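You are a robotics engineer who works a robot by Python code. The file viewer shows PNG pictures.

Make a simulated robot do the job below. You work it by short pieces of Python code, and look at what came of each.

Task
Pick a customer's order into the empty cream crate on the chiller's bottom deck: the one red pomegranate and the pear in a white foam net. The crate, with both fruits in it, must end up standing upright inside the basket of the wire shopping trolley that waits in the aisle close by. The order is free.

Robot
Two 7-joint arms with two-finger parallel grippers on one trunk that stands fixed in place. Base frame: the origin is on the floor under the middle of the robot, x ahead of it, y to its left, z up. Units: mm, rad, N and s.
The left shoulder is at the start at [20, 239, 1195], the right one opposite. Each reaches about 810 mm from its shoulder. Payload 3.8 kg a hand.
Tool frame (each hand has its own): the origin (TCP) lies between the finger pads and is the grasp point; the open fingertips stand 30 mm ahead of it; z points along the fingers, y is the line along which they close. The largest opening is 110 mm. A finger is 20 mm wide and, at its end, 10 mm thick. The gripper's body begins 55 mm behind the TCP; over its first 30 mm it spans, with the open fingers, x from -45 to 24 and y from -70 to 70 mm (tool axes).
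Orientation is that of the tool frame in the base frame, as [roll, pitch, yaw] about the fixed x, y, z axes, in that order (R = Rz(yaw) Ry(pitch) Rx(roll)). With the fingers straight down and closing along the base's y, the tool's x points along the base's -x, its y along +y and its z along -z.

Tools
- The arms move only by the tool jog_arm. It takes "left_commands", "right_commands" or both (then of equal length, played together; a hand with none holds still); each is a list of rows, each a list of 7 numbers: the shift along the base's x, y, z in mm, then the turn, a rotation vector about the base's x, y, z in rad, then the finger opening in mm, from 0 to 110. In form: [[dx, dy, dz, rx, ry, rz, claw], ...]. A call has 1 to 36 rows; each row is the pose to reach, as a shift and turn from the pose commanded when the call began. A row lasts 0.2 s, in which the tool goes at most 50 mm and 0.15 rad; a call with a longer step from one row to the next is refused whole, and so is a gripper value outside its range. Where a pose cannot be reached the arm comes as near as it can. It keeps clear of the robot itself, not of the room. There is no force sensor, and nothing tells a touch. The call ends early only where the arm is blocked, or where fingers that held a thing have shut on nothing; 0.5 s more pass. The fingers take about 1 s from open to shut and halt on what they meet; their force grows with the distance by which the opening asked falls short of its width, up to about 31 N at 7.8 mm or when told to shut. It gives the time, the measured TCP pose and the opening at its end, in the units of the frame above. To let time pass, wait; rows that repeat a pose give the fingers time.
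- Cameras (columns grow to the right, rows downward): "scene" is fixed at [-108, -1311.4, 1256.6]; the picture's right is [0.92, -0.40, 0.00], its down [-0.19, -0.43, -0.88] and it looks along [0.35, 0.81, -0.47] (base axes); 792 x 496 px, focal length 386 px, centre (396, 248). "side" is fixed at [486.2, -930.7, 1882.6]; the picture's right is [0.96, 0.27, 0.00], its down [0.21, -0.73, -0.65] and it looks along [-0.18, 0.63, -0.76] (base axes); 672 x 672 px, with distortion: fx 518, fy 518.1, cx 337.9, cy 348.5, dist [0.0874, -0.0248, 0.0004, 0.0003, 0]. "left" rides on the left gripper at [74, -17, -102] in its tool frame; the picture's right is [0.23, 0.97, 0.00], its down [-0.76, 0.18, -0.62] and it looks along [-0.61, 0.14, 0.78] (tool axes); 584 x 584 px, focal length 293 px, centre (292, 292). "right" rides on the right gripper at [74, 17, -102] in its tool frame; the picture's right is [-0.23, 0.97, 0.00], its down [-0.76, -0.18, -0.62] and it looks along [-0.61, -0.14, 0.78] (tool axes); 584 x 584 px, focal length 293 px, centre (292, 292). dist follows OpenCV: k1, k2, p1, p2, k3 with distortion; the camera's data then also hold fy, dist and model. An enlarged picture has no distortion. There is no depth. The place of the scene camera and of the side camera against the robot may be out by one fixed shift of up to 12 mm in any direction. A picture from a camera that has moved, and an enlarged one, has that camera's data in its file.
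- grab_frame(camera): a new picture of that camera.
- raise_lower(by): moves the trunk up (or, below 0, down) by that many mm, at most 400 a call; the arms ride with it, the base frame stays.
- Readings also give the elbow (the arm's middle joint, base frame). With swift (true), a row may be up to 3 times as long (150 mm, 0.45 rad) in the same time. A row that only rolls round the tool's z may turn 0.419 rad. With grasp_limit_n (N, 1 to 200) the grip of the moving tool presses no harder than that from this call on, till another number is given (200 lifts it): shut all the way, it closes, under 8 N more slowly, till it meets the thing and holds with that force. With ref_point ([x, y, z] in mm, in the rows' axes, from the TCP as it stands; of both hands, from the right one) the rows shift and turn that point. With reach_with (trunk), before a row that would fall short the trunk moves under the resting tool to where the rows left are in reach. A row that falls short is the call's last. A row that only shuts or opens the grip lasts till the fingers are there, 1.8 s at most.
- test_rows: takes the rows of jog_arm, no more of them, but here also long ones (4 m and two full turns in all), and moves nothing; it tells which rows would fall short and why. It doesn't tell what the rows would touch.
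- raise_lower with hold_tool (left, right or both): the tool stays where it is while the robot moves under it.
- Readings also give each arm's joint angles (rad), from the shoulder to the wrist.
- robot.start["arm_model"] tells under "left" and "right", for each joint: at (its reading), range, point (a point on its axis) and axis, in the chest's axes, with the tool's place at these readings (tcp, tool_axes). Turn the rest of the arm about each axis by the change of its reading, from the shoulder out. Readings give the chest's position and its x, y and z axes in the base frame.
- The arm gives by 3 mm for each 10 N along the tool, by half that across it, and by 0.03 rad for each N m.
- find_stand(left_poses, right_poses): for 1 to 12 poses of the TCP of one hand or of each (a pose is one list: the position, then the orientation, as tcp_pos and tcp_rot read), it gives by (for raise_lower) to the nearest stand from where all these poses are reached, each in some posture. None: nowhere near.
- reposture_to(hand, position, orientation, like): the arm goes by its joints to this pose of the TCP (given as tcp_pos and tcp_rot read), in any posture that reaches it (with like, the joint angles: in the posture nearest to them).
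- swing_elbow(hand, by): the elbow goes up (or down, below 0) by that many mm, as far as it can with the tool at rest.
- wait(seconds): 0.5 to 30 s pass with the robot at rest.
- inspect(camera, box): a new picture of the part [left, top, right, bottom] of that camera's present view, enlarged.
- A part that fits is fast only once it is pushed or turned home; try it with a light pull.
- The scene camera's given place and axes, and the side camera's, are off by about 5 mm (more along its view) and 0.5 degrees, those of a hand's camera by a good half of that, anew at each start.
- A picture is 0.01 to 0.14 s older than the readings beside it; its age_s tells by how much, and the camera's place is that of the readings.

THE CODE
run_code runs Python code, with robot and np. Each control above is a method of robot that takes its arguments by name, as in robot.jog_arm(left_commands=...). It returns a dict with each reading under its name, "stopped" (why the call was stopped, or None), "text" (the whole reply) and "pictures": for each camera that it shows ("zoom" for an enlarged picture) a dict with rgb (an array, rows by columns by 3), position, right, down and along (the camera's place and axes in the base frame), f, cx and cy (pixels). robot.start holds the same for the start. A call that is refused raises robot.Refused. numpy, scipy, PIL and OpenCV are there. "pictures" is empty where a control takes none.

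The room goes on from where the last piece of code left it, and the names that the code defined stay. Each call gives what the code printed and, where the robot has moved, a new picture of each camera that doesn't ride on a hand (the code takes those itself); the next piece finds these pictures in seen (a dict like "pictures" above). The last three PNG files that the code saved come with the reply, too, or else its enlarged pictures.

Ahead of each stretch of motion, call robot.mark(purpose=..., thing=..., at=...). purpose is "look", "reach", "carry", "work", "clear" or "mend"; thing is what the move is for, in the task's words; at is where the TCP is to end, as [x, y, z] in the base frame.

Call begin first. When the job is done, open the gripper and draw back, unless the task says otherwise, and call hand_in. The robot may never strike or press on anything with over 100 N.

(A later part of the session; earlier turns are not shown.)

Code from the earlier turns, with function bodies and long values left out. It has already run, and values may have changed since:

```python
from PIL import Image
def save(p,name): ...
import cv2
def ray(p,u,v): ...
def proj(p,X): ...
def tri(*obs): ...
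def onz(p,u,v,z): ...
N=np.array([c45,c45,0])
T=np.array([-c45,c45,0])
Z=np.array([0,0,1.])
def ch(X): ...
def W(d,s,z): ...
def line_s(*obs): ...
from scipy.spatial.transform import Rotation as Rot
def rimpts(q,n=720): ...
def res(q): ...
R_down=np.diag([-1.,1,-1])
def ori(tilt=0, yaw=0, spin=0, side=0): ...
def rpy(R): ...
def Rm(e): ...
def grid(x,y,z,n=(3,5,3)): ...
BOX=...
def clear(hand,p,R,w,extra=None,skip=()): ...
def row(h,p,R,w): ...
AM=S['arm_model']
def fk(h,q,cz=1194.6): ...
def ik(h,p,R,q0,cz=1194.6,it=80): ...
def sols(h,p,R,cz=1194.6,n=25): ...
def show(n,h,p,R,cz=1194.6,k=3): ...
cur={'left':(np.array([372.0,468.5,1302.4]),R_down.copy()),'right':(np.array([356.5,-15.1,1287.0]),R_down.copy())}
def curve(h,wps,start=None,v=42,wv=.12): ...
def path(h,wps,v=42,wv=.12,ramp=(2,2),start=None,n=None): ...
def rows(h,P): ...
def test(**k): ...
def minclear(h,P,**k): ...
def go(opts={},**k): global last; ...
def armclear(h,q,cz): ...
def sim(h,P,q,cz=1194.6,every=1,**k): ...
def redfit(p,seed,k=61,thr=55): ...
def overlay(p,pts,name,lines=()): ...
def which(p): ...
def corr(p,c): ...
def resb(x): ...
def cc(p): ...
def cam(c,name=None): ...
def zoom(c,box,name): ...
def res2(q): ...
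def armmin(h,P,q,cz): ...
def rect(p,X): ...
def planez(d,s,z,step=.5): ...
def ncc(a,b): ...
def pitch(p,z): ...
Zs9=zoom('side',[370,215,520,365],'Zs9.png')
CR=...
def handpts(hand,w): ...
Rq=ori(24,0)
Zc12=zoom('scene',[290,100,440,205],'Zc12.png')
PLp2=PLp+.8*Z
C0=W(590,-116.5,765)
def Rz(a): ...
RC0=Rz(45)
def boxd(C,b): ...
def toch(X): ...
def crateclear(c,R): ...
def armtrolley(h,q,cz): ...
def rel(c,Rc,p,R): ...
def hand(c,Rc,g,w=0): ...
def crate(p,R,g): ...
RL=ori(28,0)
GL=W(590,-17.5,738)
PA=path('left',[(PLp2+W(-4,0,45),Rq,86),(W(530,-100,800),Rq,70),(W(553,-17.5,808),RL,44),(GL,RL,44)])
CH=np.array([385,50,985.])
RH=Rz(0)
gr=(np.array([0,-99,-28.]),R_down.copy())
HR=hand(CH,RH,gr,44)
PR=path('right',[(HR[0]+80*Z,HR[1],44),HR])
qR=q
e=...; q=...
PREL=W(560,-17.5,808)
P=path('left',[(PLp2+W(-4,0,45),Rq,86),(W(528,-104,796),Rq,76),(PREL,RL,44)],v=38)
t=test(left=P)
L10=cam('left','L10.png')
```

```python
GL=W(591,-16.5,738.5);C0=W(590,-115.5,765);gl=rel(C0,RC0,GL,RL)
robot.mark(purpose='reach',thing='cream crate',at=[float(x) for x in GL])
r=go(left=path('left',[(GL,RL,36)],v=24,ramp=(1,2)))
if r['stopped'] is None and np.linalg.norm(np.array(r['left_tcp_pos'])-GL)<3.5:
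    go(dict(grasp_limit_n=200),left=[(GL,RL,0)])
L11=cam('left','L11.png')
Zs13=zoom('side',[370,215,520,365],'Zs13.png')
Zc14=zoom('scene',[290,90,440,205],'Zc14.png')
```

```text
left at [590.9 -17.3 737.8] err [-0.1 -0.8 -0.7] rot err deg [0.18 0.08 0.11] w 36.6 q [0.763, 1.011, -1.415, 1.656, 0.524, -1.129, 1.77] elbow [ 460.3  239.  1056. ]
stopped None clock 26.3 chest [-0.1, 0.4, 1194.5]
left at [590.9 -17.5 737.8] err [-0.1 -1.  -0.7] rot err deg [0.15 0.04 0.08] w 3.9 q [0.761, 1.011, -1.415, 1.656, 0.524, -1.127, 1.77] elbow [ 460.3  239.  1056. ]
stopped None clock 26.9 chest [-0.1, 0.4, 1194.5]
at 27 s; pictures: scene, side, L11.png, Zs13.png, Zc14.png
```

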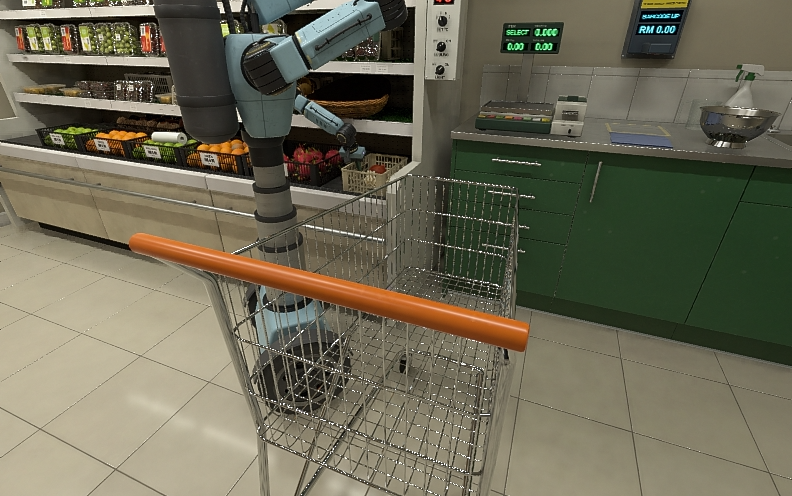

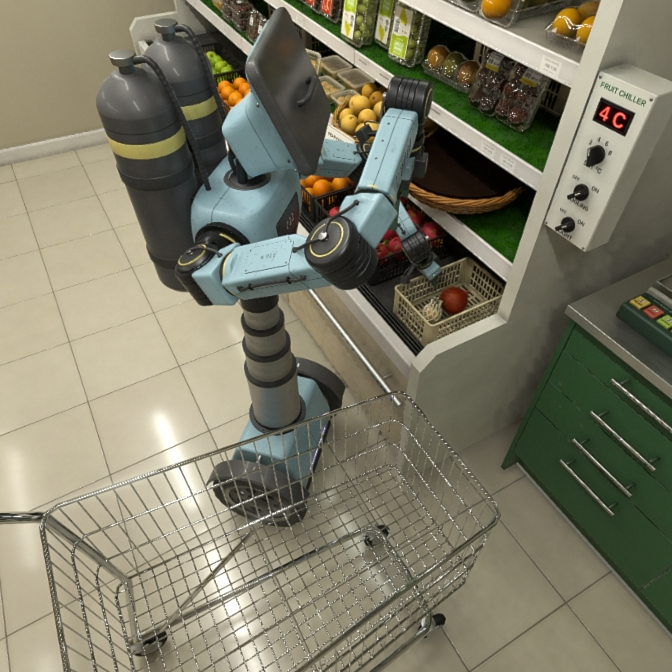

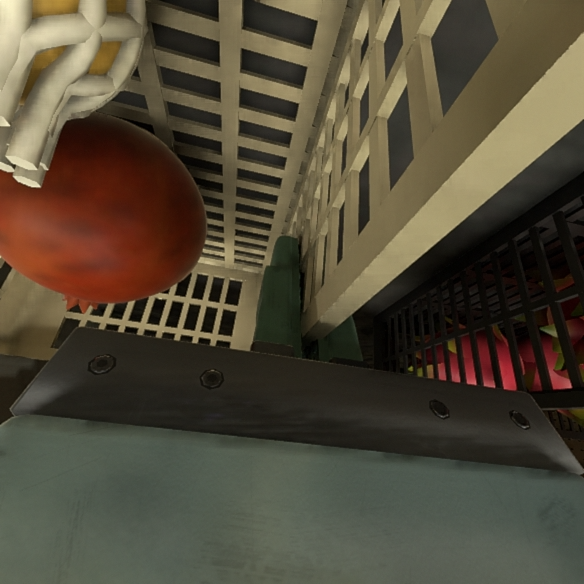

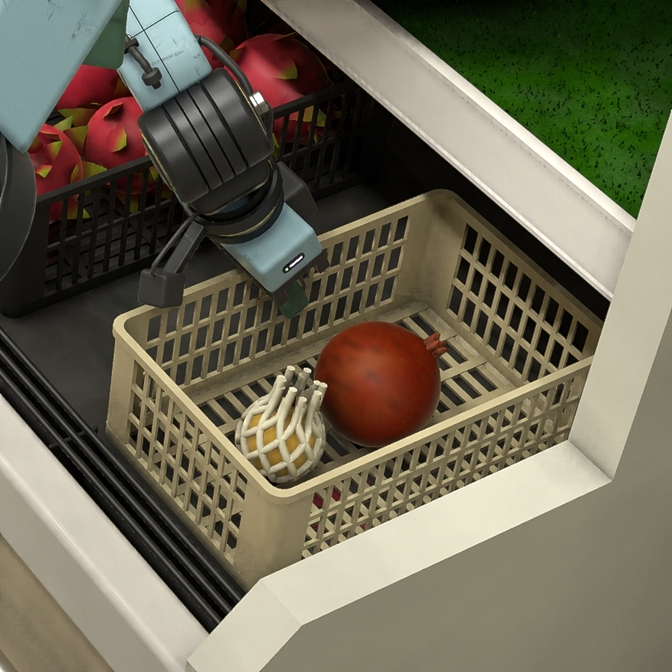

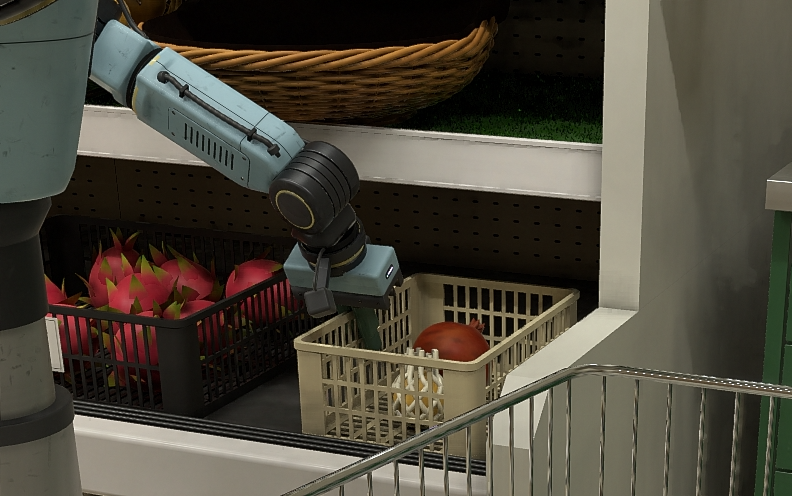

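```python
CH=np.array([385,50,985.]);RH=Rz(0)
robot.mark(purpose='carry',thing='cream crate with both fruits',at=[float(x) for x in hand(CH,RH,gl)[0]])
P=[(GL+W(0,-.5,2),ori(28,0,0,-2),0),(GL+W(0,-1,7),ori(28,0,0,-3.5),0),(GL+W(0,-1,16),ori(28,0,0,-4),0),(GL+W(-1,-1,28),ori(28,0,0,-4),0),(GL+W(-5,-1,38),ori(28,0,0,-4),0),(GL+W(-10,-1,43),ori(28,0,0,-4),0)]
am=armmin('left',P,last['left_joint angles'],1194.6);print(am);assert am[0]>10
go(left=P)
L12=cam('left','L12.png')
Zs14=zoom('side',[370,215,520,365],'Zs14.png')
Zc15=zoom('scene',[290,90,440,205],'Zc15.png')
```

```text
(22, 'wicker')
left at [580.  -17.5 781.3] err [-1.  -0.  -0.2] rot err deg [ 0.14  0.1  -0.13] w 3.9 q [0.808, 1.112, -1.408, 1.829, 0.552, -1.154, 1.813] elbow [ 466.2  261.1 1079.5]
stopped None clock 29.4 chest [0.3, 0.3, 1194.5]
at 29 s; pictures: scene, side, L12.png, Zs14.png, Zc15.png
```

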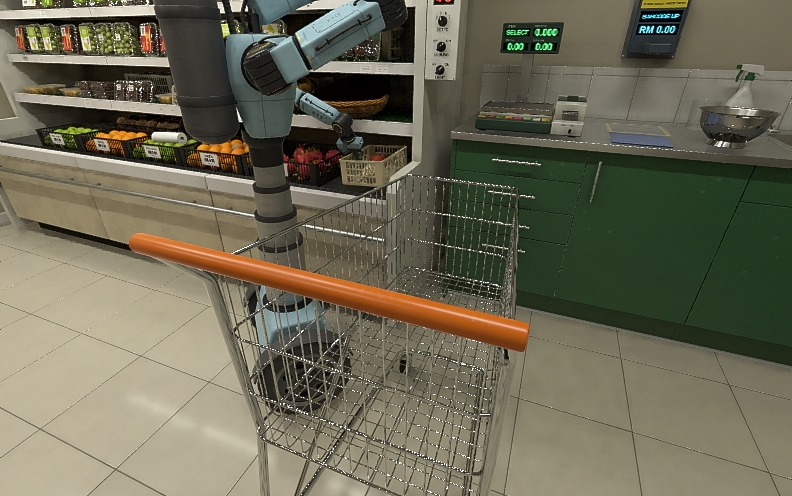

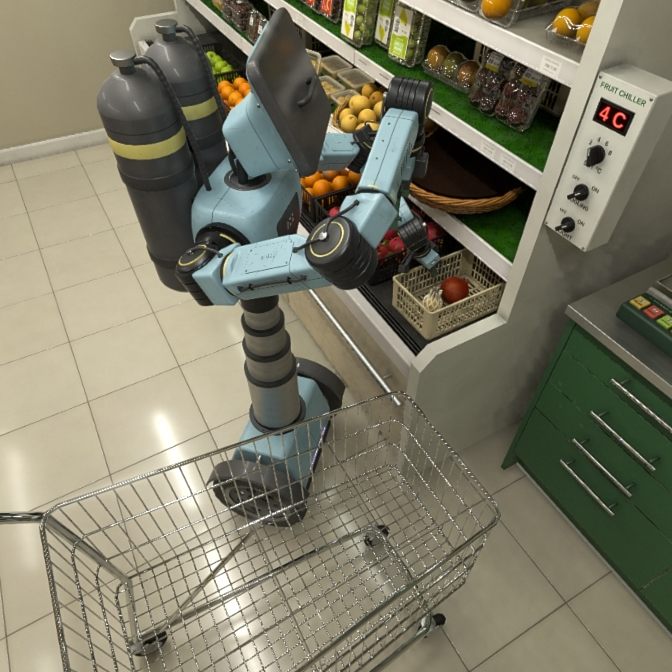

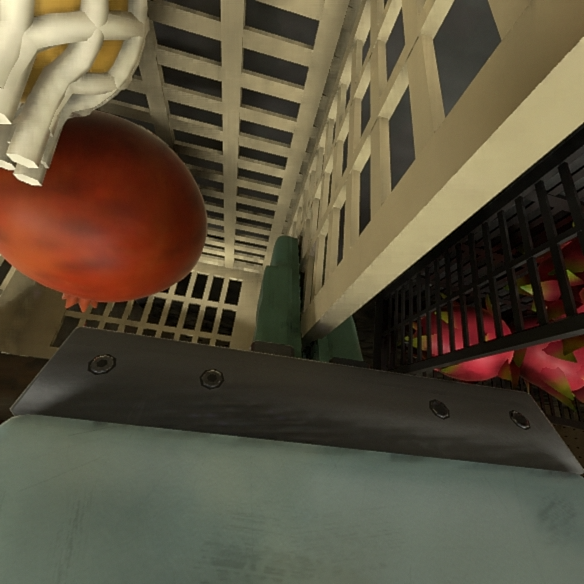

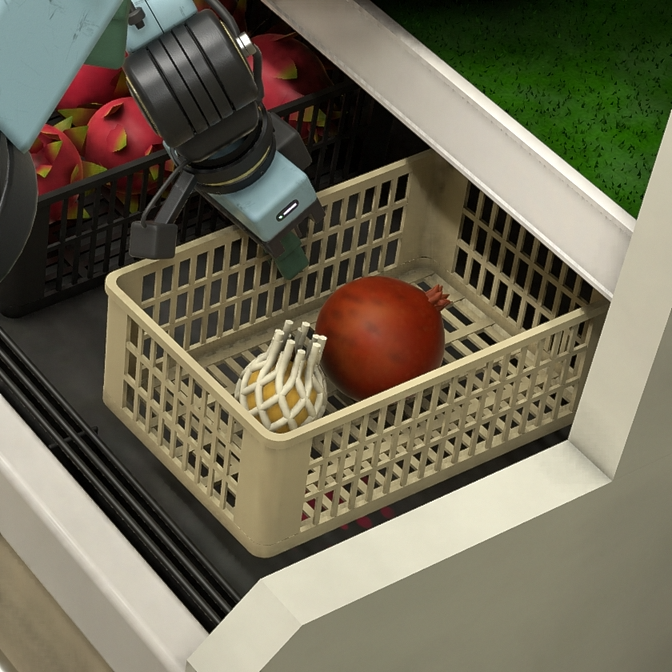

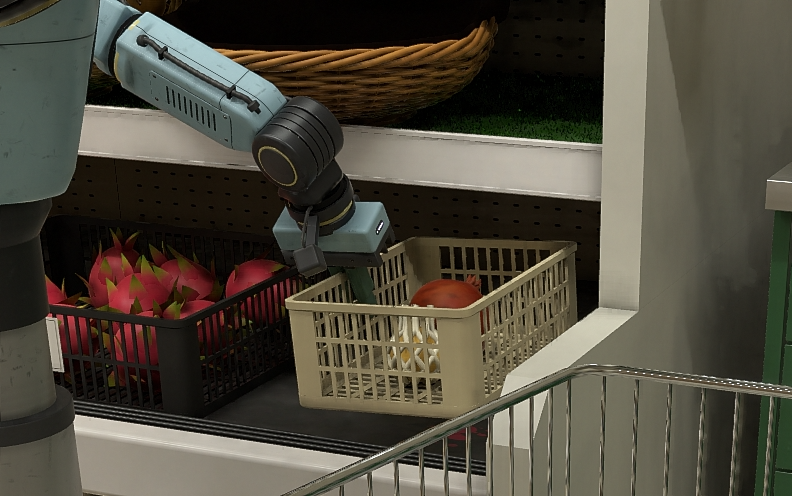

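```python
gl=rel(C0,RC0,GL,ori(28,0,0,-.4))
CH=np.array([395,35,990.]);RH=Rz(0)
PB=path('left',[hand(W(545,-118,830),Rot.from_rotvec(-N*.025).as_matrix()@RC0,gl),hand(W(470,-130,862),RC0,gl),hand(W(395,-165,925),Rz(32),gl),hand(CH,RH,gl)],v=30,wv=.08,ramp=(3,3))
q=np.array(last['left_joint angles'])
for p in PB:
    q,e=ik('left',p[0],p[1],q);print(ch(p[0]),q,round(e,3),armclear('left',q,1194.6),crateclear(*crate(p[0],p[1],gl)))
gr=(np.array([1,-99,-26.]),R_down.copy());HR=hand(CH,RH,gr,44)
PR=path('right',[(HR[0]+80*Z,HR[1],44)],n=len(PB))
print(test(left=PB,right=PR))
RT=Rz(-135);cd,cs=-120,-640;zf=495-(190-cd)*.084+111
print(test(right=[PR[-1],HR,hand(np.array([420,-200,1030.]),Rz(-65),gr),hand(W(cd,cs,1030),RT,gr),hand(W(cd,cs,zf),RT,gr)]))
```

```text
[574.8 -17.7 785.2] [ 0.81  1.11 -1.41  1.85  0.55 -1.18  1.82] 0.0 ((28, 'wicker'), array([ 466.9,  261.8, 1081.6])) (23, 'lip')
[562.2 -18.5 792.3] [ 0.81  1.12 -1.41  1.91  0.55 -1.24  1.84] 0.0 ((35, 'wicker'), array([ 467.2,  262. , 1082.5])) (30, 'lip')
[543.1 -19.9 802.5] [ 0.82  1.12 -1.41  1.98  0.54 -1.31  1.87] 0.0 ((46, 'wicker'), array([ 467.5,  261.7, 1083.1])) (40, 'lip')
[516.5 -22.7 813.7] [ 0.82  1.11 -1.42  2.07  0.53 -1.41  1.92] 0.0 ((59, 'wicker'), array([ 467.7,  259.4, 1081.4])) (44, 'shelf1')
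[490.  -26.7 824.6] [ 0.82  1.09 -1.42  2.15  0.53 -1.5   1.97] 0.0 ((60, 'wicker'), array([ 468.2,  253.7, 1077.6])) (35, 'shelf1')
[466.  -32.6 839.4] [ 0.83  1.06 -1.42  2.23  0.53 -1.6   2.01] 0.0 ((55, 'wicker'), array([ 469.4,  245.2, 1073.7])) (36, 'shelf1')
[447.1 -42.2 859.1] [ 0.86  1.03 -1.41  2.3   0.55 -1.67  2.  ] 0.0 ((49, 'wicker'), array([ 472. ,  236.1, 1073.4])) (30, 'wall_low')
[432.2 -53.4 878.6] [ 0.89  1.01 -1.41  2.35  0.57 -1.72  1.96] 0.0 ((44, 'wicker'), array([ 475.1,  226.3, 1074.8])) (16, 'wall_low')
[420.9 -65.2 894.8] [ 0.93  0.98 -1.4   2.39  0.6  -1.74  1.92] 0.0 ((40, 'wicker'), array([ 478.2,  215.7, 1076.4])) (29, 'wall_low')
[411.2 -79.2 908.4] [ 0.96  0.95 -1.39  2.41  0.63 -1.76  1.87] 0.0 ((35, 'wicker'), array([ 481. ,  202.5, 1077.4])) (43, 'wall_low')
[402.  -94.  921.3] [ 1.    0.91 -1.38  2.42  0.66 -1.78  1.82] 0.0 ((31, 'wicker'), array([ 483.5,  188.1, 1078.9])) (56, 'wall_low')
[ 393.8 -109.3  933.2] [ 1.03  0.87 -1.37  2.42  0.69 -1.78  1.76] 0.0 ((28, 'wicker'), array([ 485.7,  173.4, 1081.1])) (68, 'wall_low')
[ 386.7 -125.2  943.6] [ 1.06  0.83 -1.37  2.4   0.72 -1.78  1.71] 0.0 ((27, 'wicker'), array([ 487.2,  158.9, 1083.9])) (78, 'wall_low')
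[ 381.1 -141.6  952.2] [ 1.1   0.79 -1.36  2.38  0.75 -1.76  1.64] 0.0 ((27, 'wicker'), array([ 488.2,  145.3, 1087. ])) (87, 'wall_low')
[ 377.1 -158.7  958.7] [ 1.12  0.76 -1.36  2.35  0.77 -1.74  1.57] 0.0 ((29, 'wicker'), array([ 488.7,  133.1, 1090.2])) (91, 'torso')
[ 375.4 -171.8  961.8] [ 1.14  0.74 -1.36  2.32  0.79 -1.71  1.52] 0.0 ((30, 'wicker'), array([ 488.7,  124.9, 1092.3])) (92, 'torso')
[ 374.8 -180.7  963.1] [ 1.15  0.72 -1.36  2.3   0.8  -1.69  1.48] 0.001 ((31, 'wicker'), array([ 488.6,  119.9, 1093.5])) (92, 'torso')
[ 374.8 -185.3  963.5] [ 1.15  0.72 -1.36  2.29  0.8  -1.67  1.45] 0.0 ((32, 'wicker'), array([ 488.5,  117.6, 1094.1])) (93, 'torso')
every row is in reach
every row is in reach
at 29 s; pictures: scene, side
```

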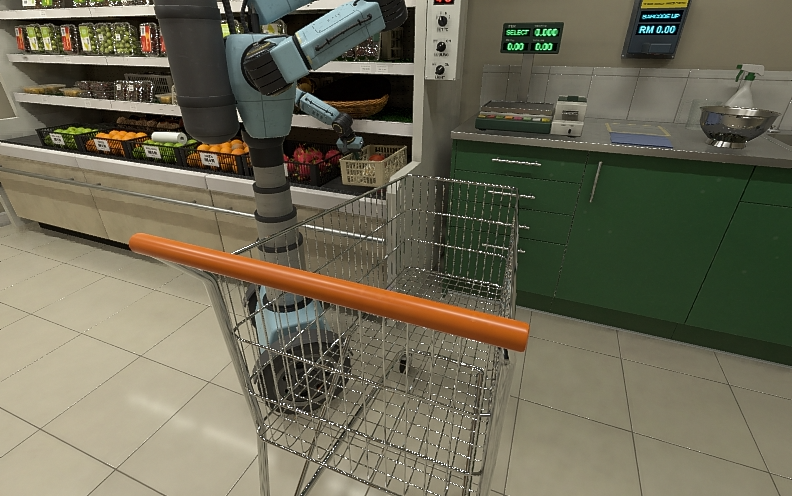

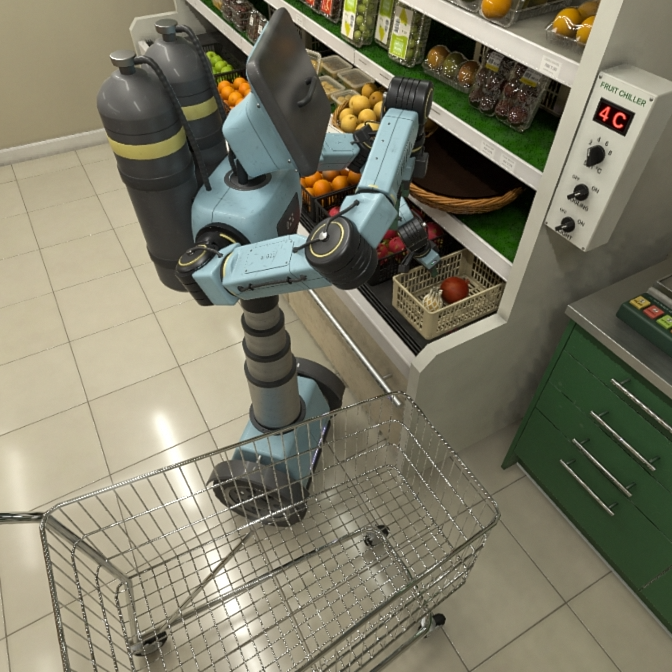

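```python
PB=path('left',[hand(W(545,-118,830),Rot.from_rotvec(-N*.025).as_matrix()@RC0,gl),hand(W(465,-126,862),RC0,gl),hand(W(402,-155,925),Rz(37),gl),hand(CH,RH,gl)],v=30,wv=.08,ramp=(3,3))
cm=min(crateclear(*crate(p[0],p[1],gl)) for p in PB);am=armmin('left',PB,last['left_joint angles'],1194.6)
PR=path('right',[(HR[0]+80*Z,HR[1],44)],n=len(PB));t=test(left=PB,right=PR);print(cm,am,t)
assert cm[0]>=20 and am[0]>20 and t.startswith('every')
robot.mark(purpose='carry',thing='cream crate with both fruits',at=[float(x) for x in PB[-1][0]])
go(left=PB,right=PR)
R1=cam('right','R1.png')
L13=cam('left','L13.png')
Zc16=zoom('scene',[290,50,460,200],'Zc16.png')
```

```text
(23, 'lip') (26, 'wicker') every row is in reach
left at [ 374.9 -185.8  963.8] err [ 0.1 -0.6  0.3] rot err deg [-0.08 -0.31  0.06] w 3.9 q [1.145, 0.714, -1.349, 2.29, 0.789, -1.679, 1.456] elbow [ 489.4  118.9 1092.7]
right at [ 234.8 -325.8 1043.9] err [-0.  -0.6 -0.1] rot err deg [-0.09 -0.06  0.09] w 43.5 q [1.799, 0.445, -1.717, 1.868, -1.386, 1.468, -1.745] elbow [ -20.5 -472.8 1258.8]
stopped None clock 34.2 chest [0.2, 0.0, 1194.5]
at 34 s; pictures: scene, side, R1.png, L13.png, Zc16.png
```

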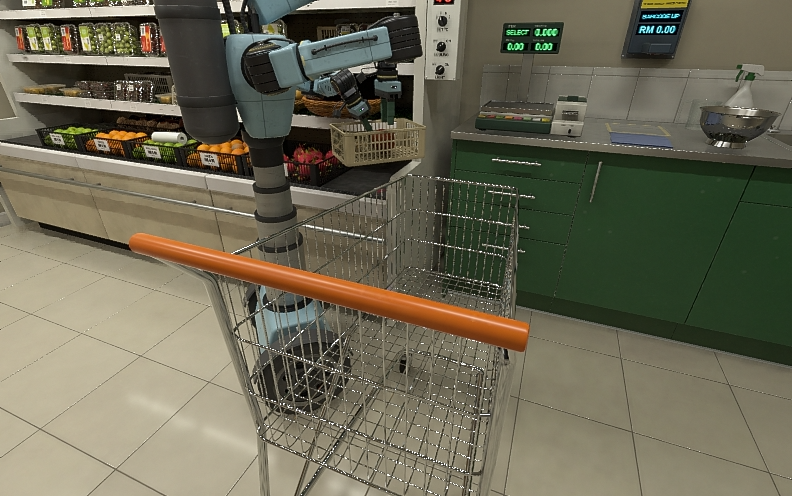

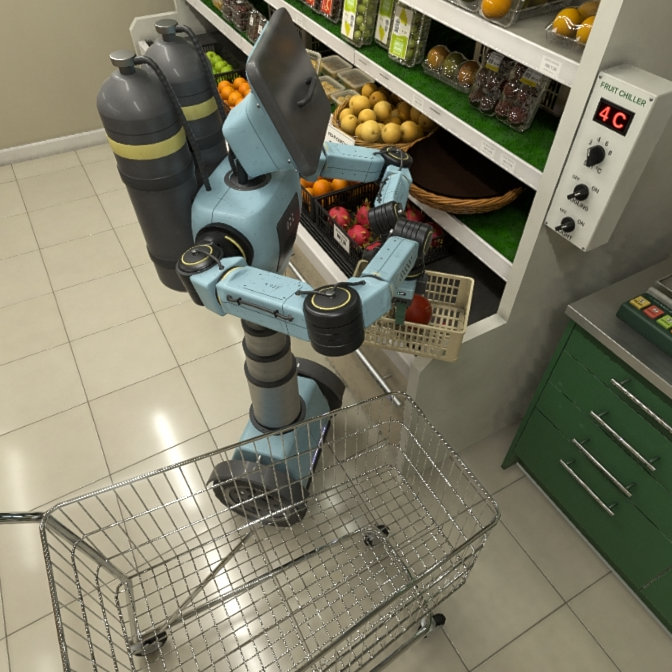

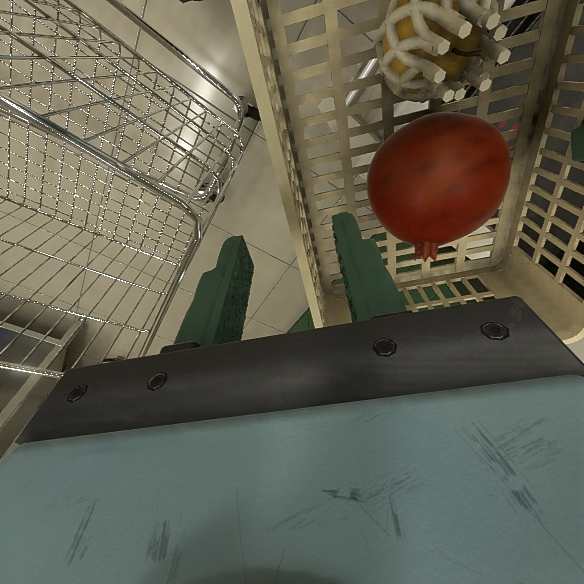

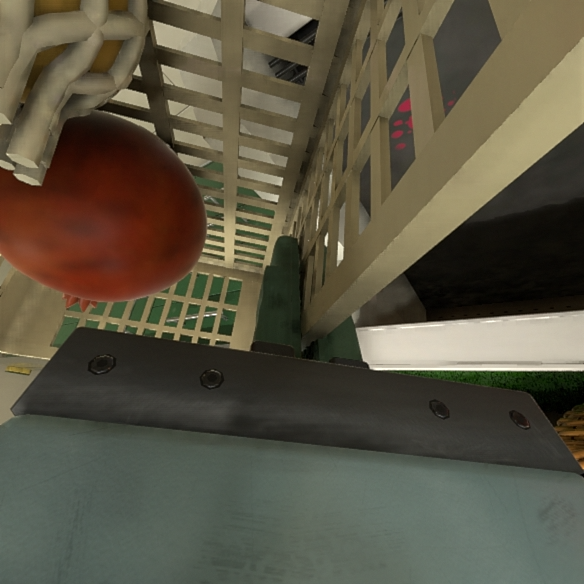

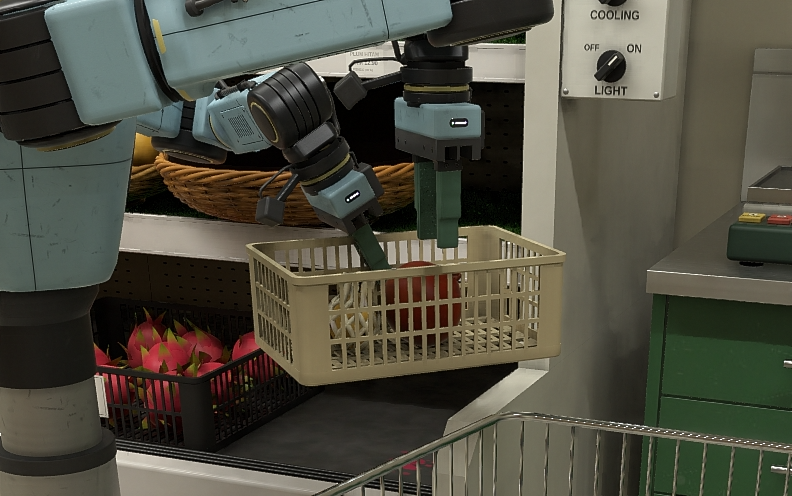

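```python
Zr5=zoom('right',[130,0,460,330],'Zr5.png')
Zs15=zoom('side',[340,240,490,390],'Zs15.png')
rim=np.array([CH+RH@np.array([a,b,0]) for a,b in[(-152,-102.5),(152,-102.5),(152,102.5),(-152,102.5),(-152,-102.5)]])
rim2=np.array([CH+RH@np.array([a,-95.5,0]) for a in(-100,150)]);rim3=np.array([CH+RH@np.array([a,-102.5,0]) for a in(-100,150)])
overlay(Zr5,rim[1:3],'o1.png',[rim2,rim3]);overlay(Zc16,rim,'o2.png',[rim]);overlay(Zs15,rim,'o3.png',[rim])
```

```text
at 34 s; pictures: o1.png, o2.png, o3.png
```

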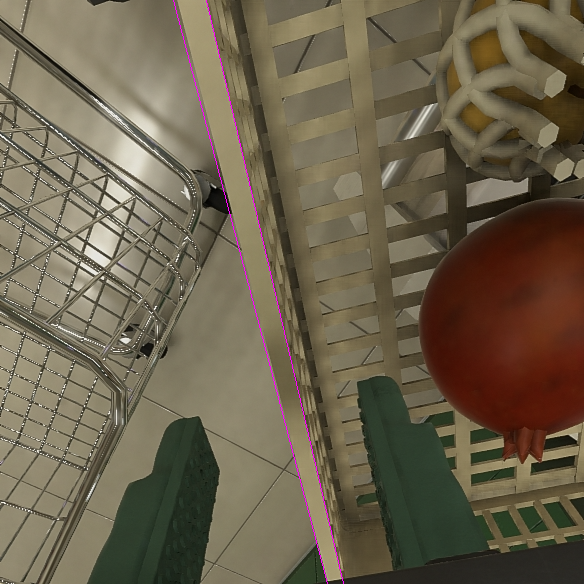

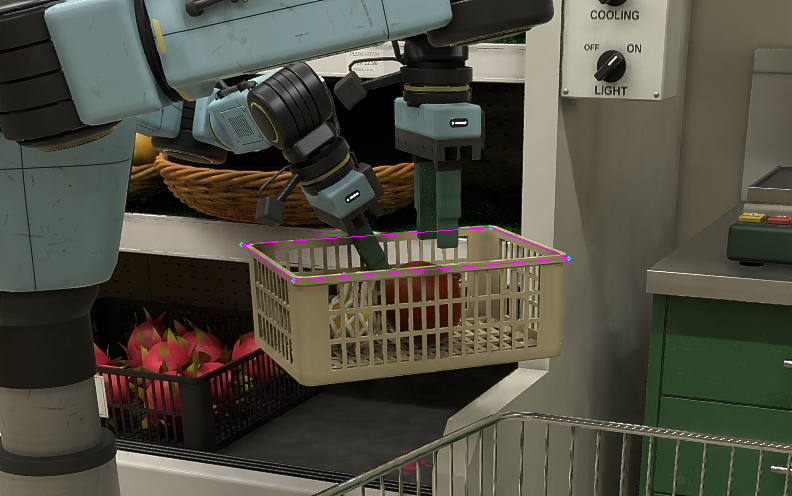

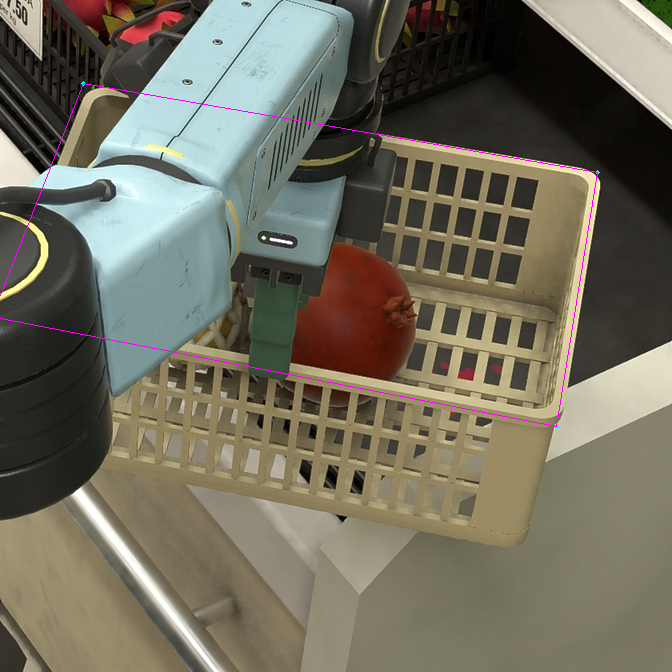

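```python
Zr6=zoom('right',[0,0,290,290],'Zr6.png')
gr=(np.array([2,-98.3,-30.]),R_down.copy());HR=hand(CH,RH,gr,36)
robot.mark(purpose='reach',thing='cream crate',at=[float(x) for x in HR[0]])
r=go(right=path('right',[HR],v=26,ramp=(1,2)))
if r['stopped'] is None and np.linalg.norm(np.array(r['right_tcp_pos'])-HR[0])<3:
    go(dict(grasp_limit_n=200),right=[(HR[0],HR[1],0)])
Zs16=zoom('side',[90,380,510,672],'Zs16.png')
Zc17=zoom('scene',[230,240,530,496],'Zc17.png')
```

```text
right at [ 235.  -326.1  958.1] err [-0.9 -0.6 -1.9] rot err deg [0.32 0.11 0.09] w 35.9 q [1.669, 0.428, -1.829, 1.862, -1.545, 1.333, -1.721] elbow [ -13.5 -474.1 1216.2]
stopped None clock 35.7 chest [-0.0, -0.1, 1196.2]
right at [ 236.1 -324.8  958.5] err [ 0.1  0.7 -1.5] rot err deg [-0.32  0.23 -0.09] w 4.0 q [1.67, 0.419, -1.829, 1.855, -1.541, 1.34, -1.719] elbow [ -15.1 -472.9 1219.3]
stopped None clock 36.7 chest [0.2, -0.1, 1196.2]
at 37 s; pictures: scene, side, Zr6.png, Zs16.png, Zc17.png
```

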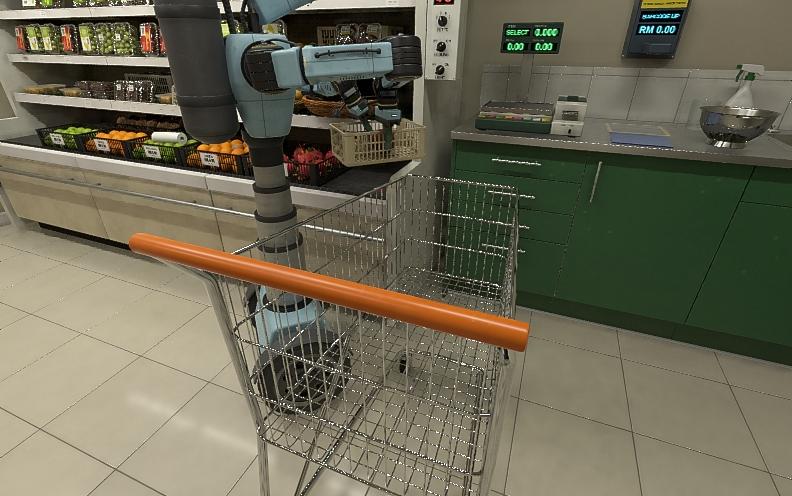

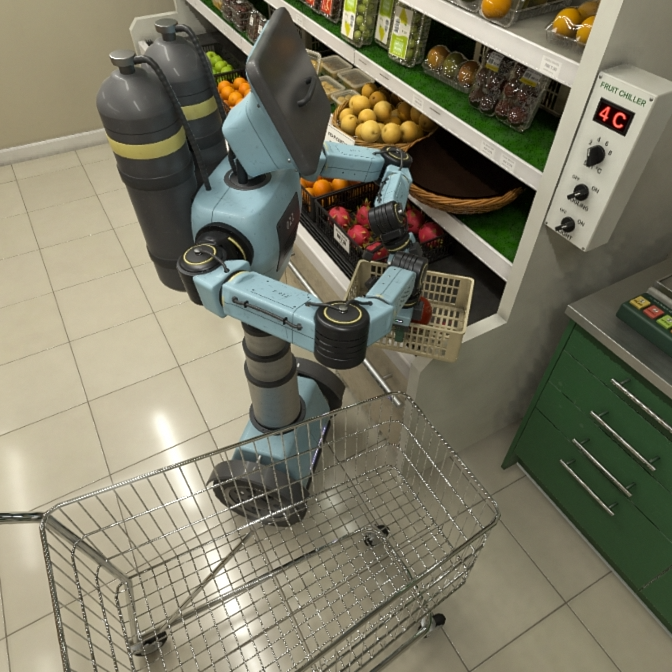

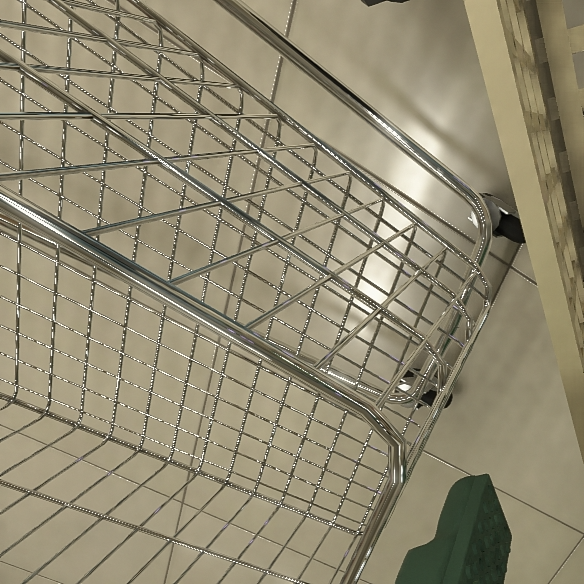

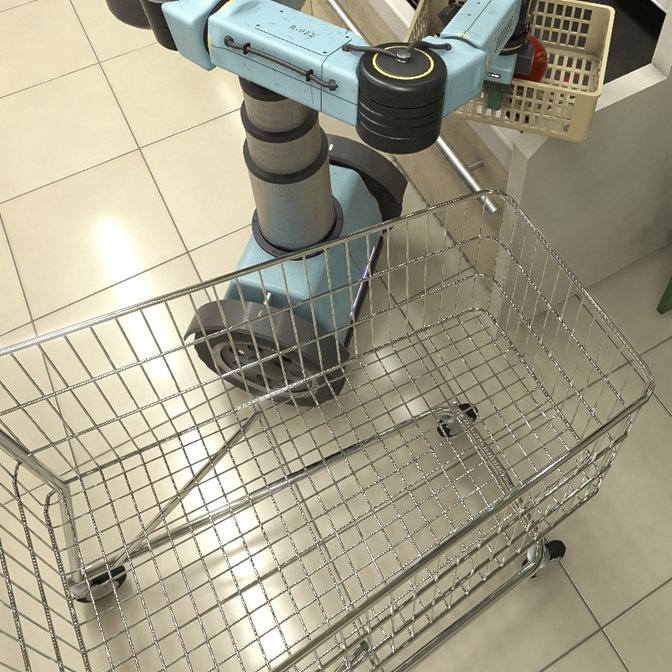

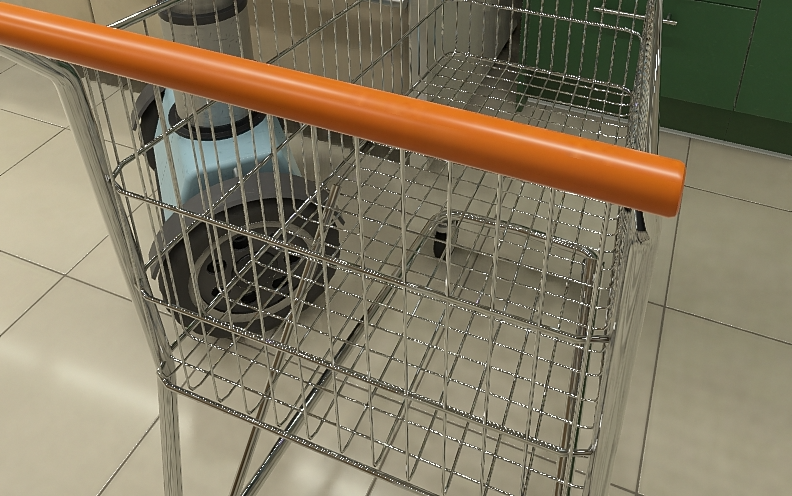

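```python
Zs17=zoom('side',[280,430,490,640],'Zs17.png')
Zs18=zoom('side',[100,490,310,672],'Zs18.png')
Zc18=zoom('scene',[370,250,520,350],'Zc18.png')
```

```text
at 37 s; pictures: Zs17.png, Zs18.png, Zc18.png
```

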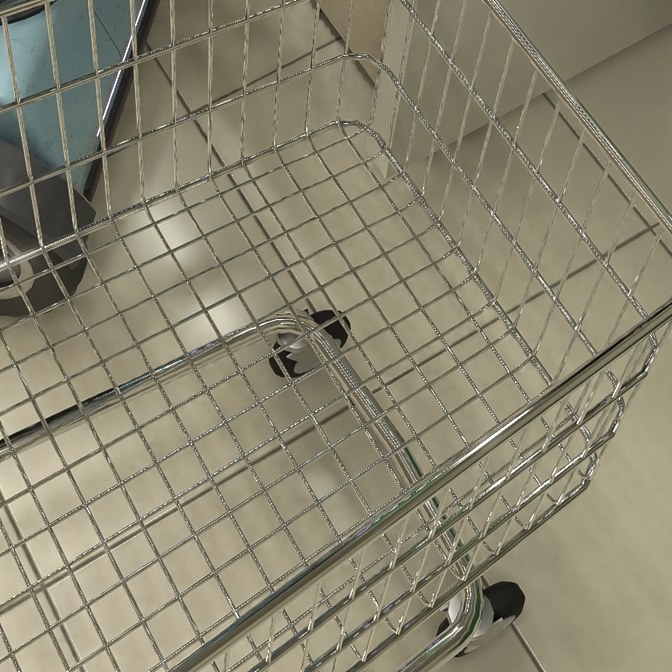

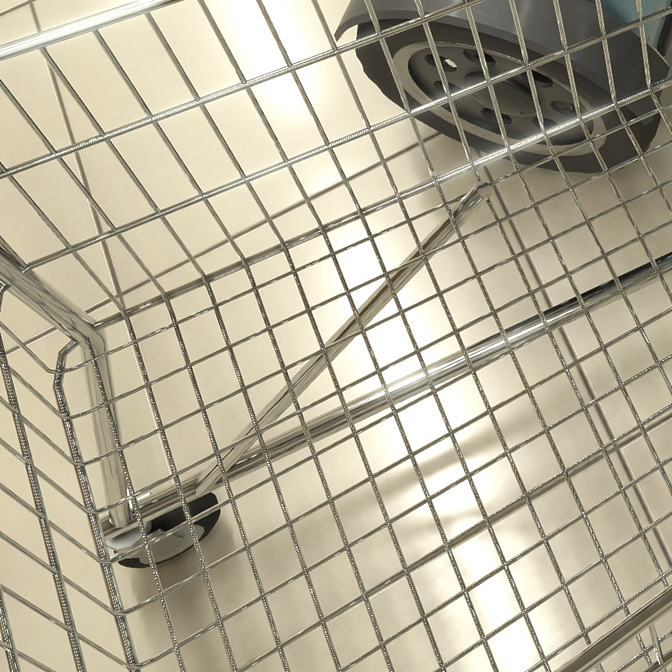

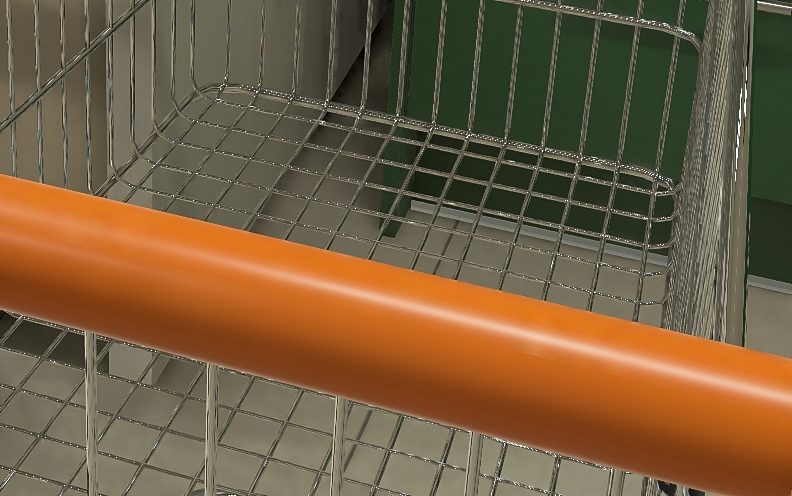

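```python
print(ch(tri((Zs17,360,123),(Zc18,215,88),(Zr6,478,275))[0]),tri((Zs17,360,123),(Zc18,215,88),(Zr6,478,275))[1])
print(ch(tri((Zs17,592,478),(Zc18,670,182),(Zr6,364,532))[0]),tri((Zs17,592,478),(Zc18,670,182),(Zr6,364,532))[1])
print(ch(tri((Zs18,62,355),(Zc17,162,376))[0]),tri((Zs18,62,355),(Zc17,162,376))[1])
def planeS(d,s,z0,k,step=1.5):
    D,Sg=np.meshgrid(np.arange(*d,step),np.arange(*s,step),indexing='ij');return D[...,None]*N+Sg[...,None]*T+(z0+k*D)[...,None]*Z
def ridge(p):
    g=p['rgb'].astype(np.float32).mean(2);m=cv2.medianBlur(p['rgb'],9).astype(np.float32).mean(2)
    e=np.clip(np.abs(g-m)/(m+20),0,.25);q=dict(p);q['rgb']=cv2.GaussianBlur(e,(0,0),1.0);return q
E=[ridge(p) for p in(Zs16,Zr6,Zc17)]
def n2(a,b): a=a-a.mean();b=b-b.mean();return float((a*b).sum()/np.sqrt((a*a).sum()*(b*b).sum()))
out=[]
for z0 in np.arange(440,520,2.):
    for k in np.arange(-.02,.13,.01):
        X=planeS((-200,170),(-770,-440),z0,k,2);I=[rect(e,X) for e in E]
        X2=planeS((-530,-100),(-780,-420),z0,k,2)
        out.append((n2(I[0],I[1]),n2(rect(E[0],X2),rect(E[2],X2)),n2(I[1],I[2]),z0,k))
out=np.array(out)
for j in range(3):print(out[np.argsort(-out[:,j])[:5]])
b=out[np.argmax(out[:,:3].sum(1))];print(b)
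X=planeS((-620,230),(-900,-310),b[3],b[4],1.6)
Image.fromarray(np.hstack([rect(p,X) for p in(Zs16,Zr6,Zc17)])).save('o1.png')
```

```text
[ 177.4 -429.6  504.3] [7.5, 4.4, 10.5]
[ 173.8 -777.5  504. ] [4.6, 3.8, 3.3]
[-590.2 -359.3  481.1] [1.8, 1.8]
[[  0.41   0.23   0.27 500.     0.01]
 [  0.41   0.35   0.28 500.     0.02]
 [  0.38   0.16   0.23 500.     0.  ]
 [  0.37   0.31   0.3  498.     0.01]
 [  0.36   0.37   0.23 500.     0.03]]
[[  0.34   0.39   0.29 498.     0.02]
 [  0.33   0.38   0.16 502.     0.03]
 [  0.36   0.37   0.23 500.     0.03]
 [  0.1    0.37   0.04 494.     0.01]
 [  0.24   0.36   0.19 496.     0.01]]
[[  0.37   0.31   0.3  498.     0.01]
 [  0.34   0.39   0.29 498.     0.02]
 [  0.41   0.35   0.28 500.     0.02]
 [  0.41   0.23   0.27 500.     0.01]
 [  0.36   0.21   0.24 498.     0.  ]]
[  0.41   0.35   0.28 500.     0.02]
at 37 s; pictures: o1.png
```

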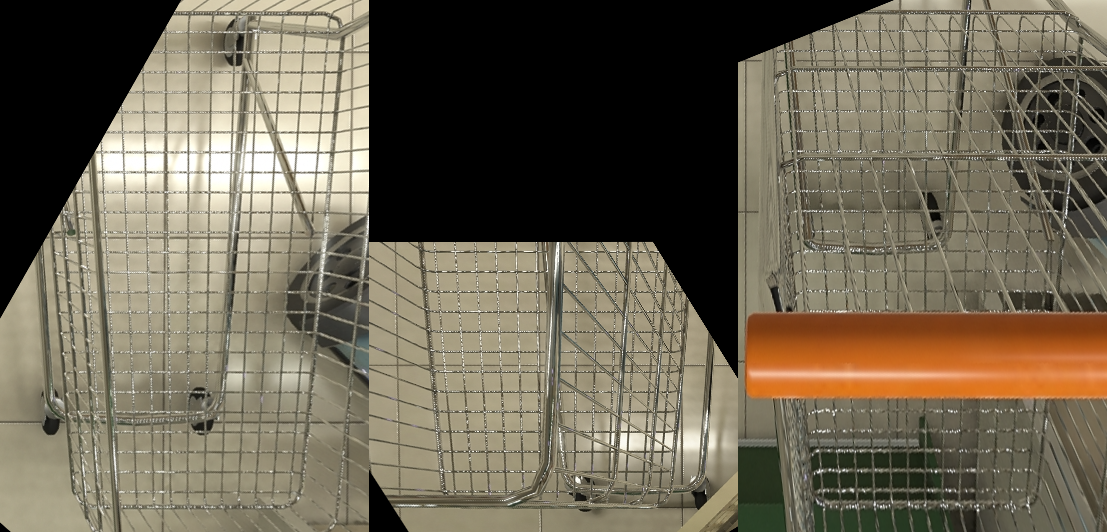

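```python
def plane_of(p,a,b): o,d1=ray(p,*a);_,d2=ray(p,*b);n=np.cross(d1,d2);n/=np.linalg.norm(n);return n,n@o
pl=[plane_of(Zs16,(10,349),(470,196)),plane_of(Zr6,(0,200),(340,392))]
rimat=lambda d: ch(np.linalg.solve(np.array([pl[0][0],pl[1][0],N]),[pl[0][1],pl[1][1],d]))
print([rimat(d) for d in(150,0,-200,-400)])
pL,RLh=cur['left']
PL=path('left',[(pL-70*RLh[:,2]+np.array([12,0,0]),RLh,50),(np.array([385,195,1070.]),RLh,50)],start=(pL,RLh,50),v=38)
t=test(left=PL);am=armmin('left',PL,last['left_joint angles'],1196);print(t,am);assert t.startswith('every') and am[0]>20
robot.mark(purpose='clear',thing='cream crate',at=[float(x) for x in PL[-1][0]])
R2=cam('right')
r=go(left=[(pL,RLh,50)])
print(r['right_width'])
R3=cam('right','R3.png')
Zc19=zoom('scene',[290,50,460,200],'Zc19.png')
RT=Rot.from_rotvec(-T*.022).as_matrix()@Rz(-135);cd,cs=-120,-642
a=hand(np.array([445,-130,1030.]),Rz(-50),gr);b=hand(W(-60,-615,1030),Rz(-128),gr);c=hand(W(cd,cs,940),RT,gr);e_=hand(W(cd,cs,640),RT,gr)
PC=path('right',[a,b,c,e_],v=34,wv=.11,ramp=(3,3));print(len(PC),test(right=PC[:36]))
q=np.array(last['right_joint angles'])
for p in PC:
    q,e=ik('right',p[0],p[1],q,1196);print(ch(p[0]),q,round(e,3),armtrolley('right',q,1196),crateclear(*crate(p[0],p[1],gr)))
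```

```text
[array([ 150. , -415.8,  863.1]), array([   0. , -403.5,  876.1]), array([-200. , -387.1,  893.4]), array([-400. , -370.7,  910.7])]
every row is in reach (34, 'wicker')
left at [ 374.9 -185.5  963.6] err [ 0.1 -0.3  0.1] rot err deg [-0.03 -0.25  0.09] w 49.5 q [1.141, 0.714, -1.349, 2.29, 0.789, -1.677, 1.452] elbow [ 487.2  115.1 1094.4]
stopped None clock 37.7 chest [0.1, 0.1, 1196.2]
4.0
36 every row is in reach
[ 232.7 -327.8  961.7] [ 1.67  0.44 -1.83  1.87 -1.54  1.34 -1.7 ] 0.0 249 (94, 'torso')
[ 226.2 -332.4  965.2] [ 1.68  0.46 -1.83  1.89 -1.54  1.34 -1.65] 0.0 250 (93, 'trolley')
[ 216.3 -339.2  970.5] [ 1.7   0.5  -1.83  1.92 -1.53  1.35 -1.58] 0.001 251 (79, 'trolley')
[ 202.9 -348.4  977.3] [ 1.71  0.55 -1.83  1.96 -1.53  1.36 -1.48] 0.0 254 (62, 'trolley')
[ 189.4 -357.6  983.7] [ 1.73  0.6  -1.83  2.   -1.52  1.36 -1.4 ] 0.0 257 (49, 'trolley')
[ 175.7 -366.9  989.5] [ 1.75  0.66 -1.83  2.03 -1.51  1.37 -1.31] 0.0 260 (42, 'trolley')
[ 161.7 -376.1  994.2] [ 1.76  0.71 -1.84  2.06 -1.51  1.38 -1.23] 0.0 262 (44, 'trolley')
[ 147.6 -385.3  997.7] [ 1.78  0.77 -1.84  2.09 -1.5   1.39 -1.15] 0.0 263 (46, 'trolley')
[ 133.2 -394.6  999.7] [ 1.79  0.82 -1.85  2.11 -1.5   1.39 -1.07] 0.0 263 (47, 'trolley')
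[ 118.7 -403.8 1000. ] [ 1.8   0.88 -1.86  2.14 -1.51  1.4  -0.99] 0.0 261 (46, 'trolley')
[ 104.6 -412.6 1000. ] [ 1.81  0.93 -1.87  2.15 -1.51  1.4  -0.92] 0.0 260 (46, 'trolley')
[  90.9 -421.1 1000. ] [ 1.81  0.98 -1.88  2.17 -1.52  1.41 -0.85] 0.0 259 (44, 'trolley')
[  77.4 -429.3 1000. ] [ 1.82  1.04 -1.89  2.19 -1.52  1.42 -0.78] 0.0 259 (44, 'trolley')
[  63.9 -437.5 1000. ] [ 1.83  1.09 -1.89  2.2  -1.53  1.43 -0.71] 0.0 258 (43, 'trolley')
[  50.3 -445.6 1000. ] [ 1.84  1.14 -1.9   2.21 -1.53  1.44 -0.64] 0.0 258 (43, 'trolley')
[  36.5 -453.9 1000. ] [ 1.85  1.19 -1.91  2.21 -1.54  1.45 -0.58] 0.0 258 (43, 'trolley')
[  22.3 -462.2 1000. ] [ 1.85  1.24 -1.91  2.22 -1.54  1.46 -0.52] 0.0 259 (43, 'trolley')
[   7.6 -470.9 1000. ] [ 1.86  1.3  -1.92  2.22 -1.55  1.47 -0.46] 0.0 259 (44, 'trolley')
[  -8.1 -480.  1000. ] [ 1.87  1.35 -1.92  2.21 -1.55  1.49 -0.41] 0.0 255 (45, 'trolley')
[ -25.  -489.7 1000. ] [ 1.88  1.41 -1.92  2.21 -1.56  1.5  -0.36] 0.0 248 (48, 'trolley')
[ -44.1 -500.7 1000. ] [ 1.88  1.48 -1.92  2.19 -1.57  1.52 -0.33] 0.0 239 (59, 'trolley')
[ -67.8 -514.2 1000. ] [ 1.89  1.55 -1.92  2.17 -1.58  1.55 -0.31] 0.0 229 (81, 'trolley')
[ -92.3 -527.9  985.2] [ 1.88  1.62 -1.94  2.14 -1.61  1.52 -0.33] 0.0 218 (75, 'trolley')
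[-108.4 -536.7  957.5] [ 1.83  1.65 -1.98  2.1  -1.66  1.44 -0.36] 0.0 211 (56, 'trolley')
[-119.2 -542.5  926.6] [ 1.79  1.66 -2.04  2.06 -1.7   1.34 -0.37] 0.0 209 (53, 'trolley')
[-121.3 -543.7  893.4] [ 1.74  1.63 -2.1   2.03 -1.74  1.23 -0.36] 0.0 185 (64, 'trolley')
[-121.3 -543.7  860.1] [ 1.69  1.58 -2.17  1.98 -1.77  1.11 -0.35] 0.0 159 (44, 'trolley')
[-121.3 -543.7  826.7] [ 1.63  1.52 -2.23  1.92 -1.79  0.99 -0.32] 0.0 135 (42, 'trolley')
[-121.3 -543.7  793.4] [ 1.56  1.45 -2.28  1.86 -1.8   0.87 -0.29] 0.0 115 (60, 'trolley')
[-121.3 -543.7  760. ] [ 1.49  1.36 -2.32  1.78 -1.8   0.75 -0.27] 0.0 98 (87, 'trolley')
[-121.3 -543.7  726.7] [ 1.4   1.27 -2.34  1.69 -1.79  0.64 -0.24] 0.0 87 (117, 'trolley')
[-121.3 -543.7  693.3] [ 1.31  1.18 -2.36  1.58 -1.77  0.53 -0.23] 0.0 84 (149, 'trolley')
[-121.3 -543.7  660. ] [ 1.21  1.09 -2.35  1.47 -1.71  0.45 -0.25] 0.0 84 (181, 'trolley')
[-121.3 -543.7  635. ] [ 1.13  1.02 -2.34  1.37 -1.64  0.39 -0.3 ] 0.0 79 (205, 'trolley')
[-121.3 -543.7  618.3] [ 1.08  0.98 -2.33  1.3  -1.58  0.36 -0.35] 0.0 75 (221, 'trolley')
[-121.3 -543.7  610. ] [ 1.05  0.96 -2.31  1.26 -1.55  0.35 -0.38] 0.001 72 (229, 'trolley')
at 38 s; pictures: scene, side, R3.png, Zc19.png
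```

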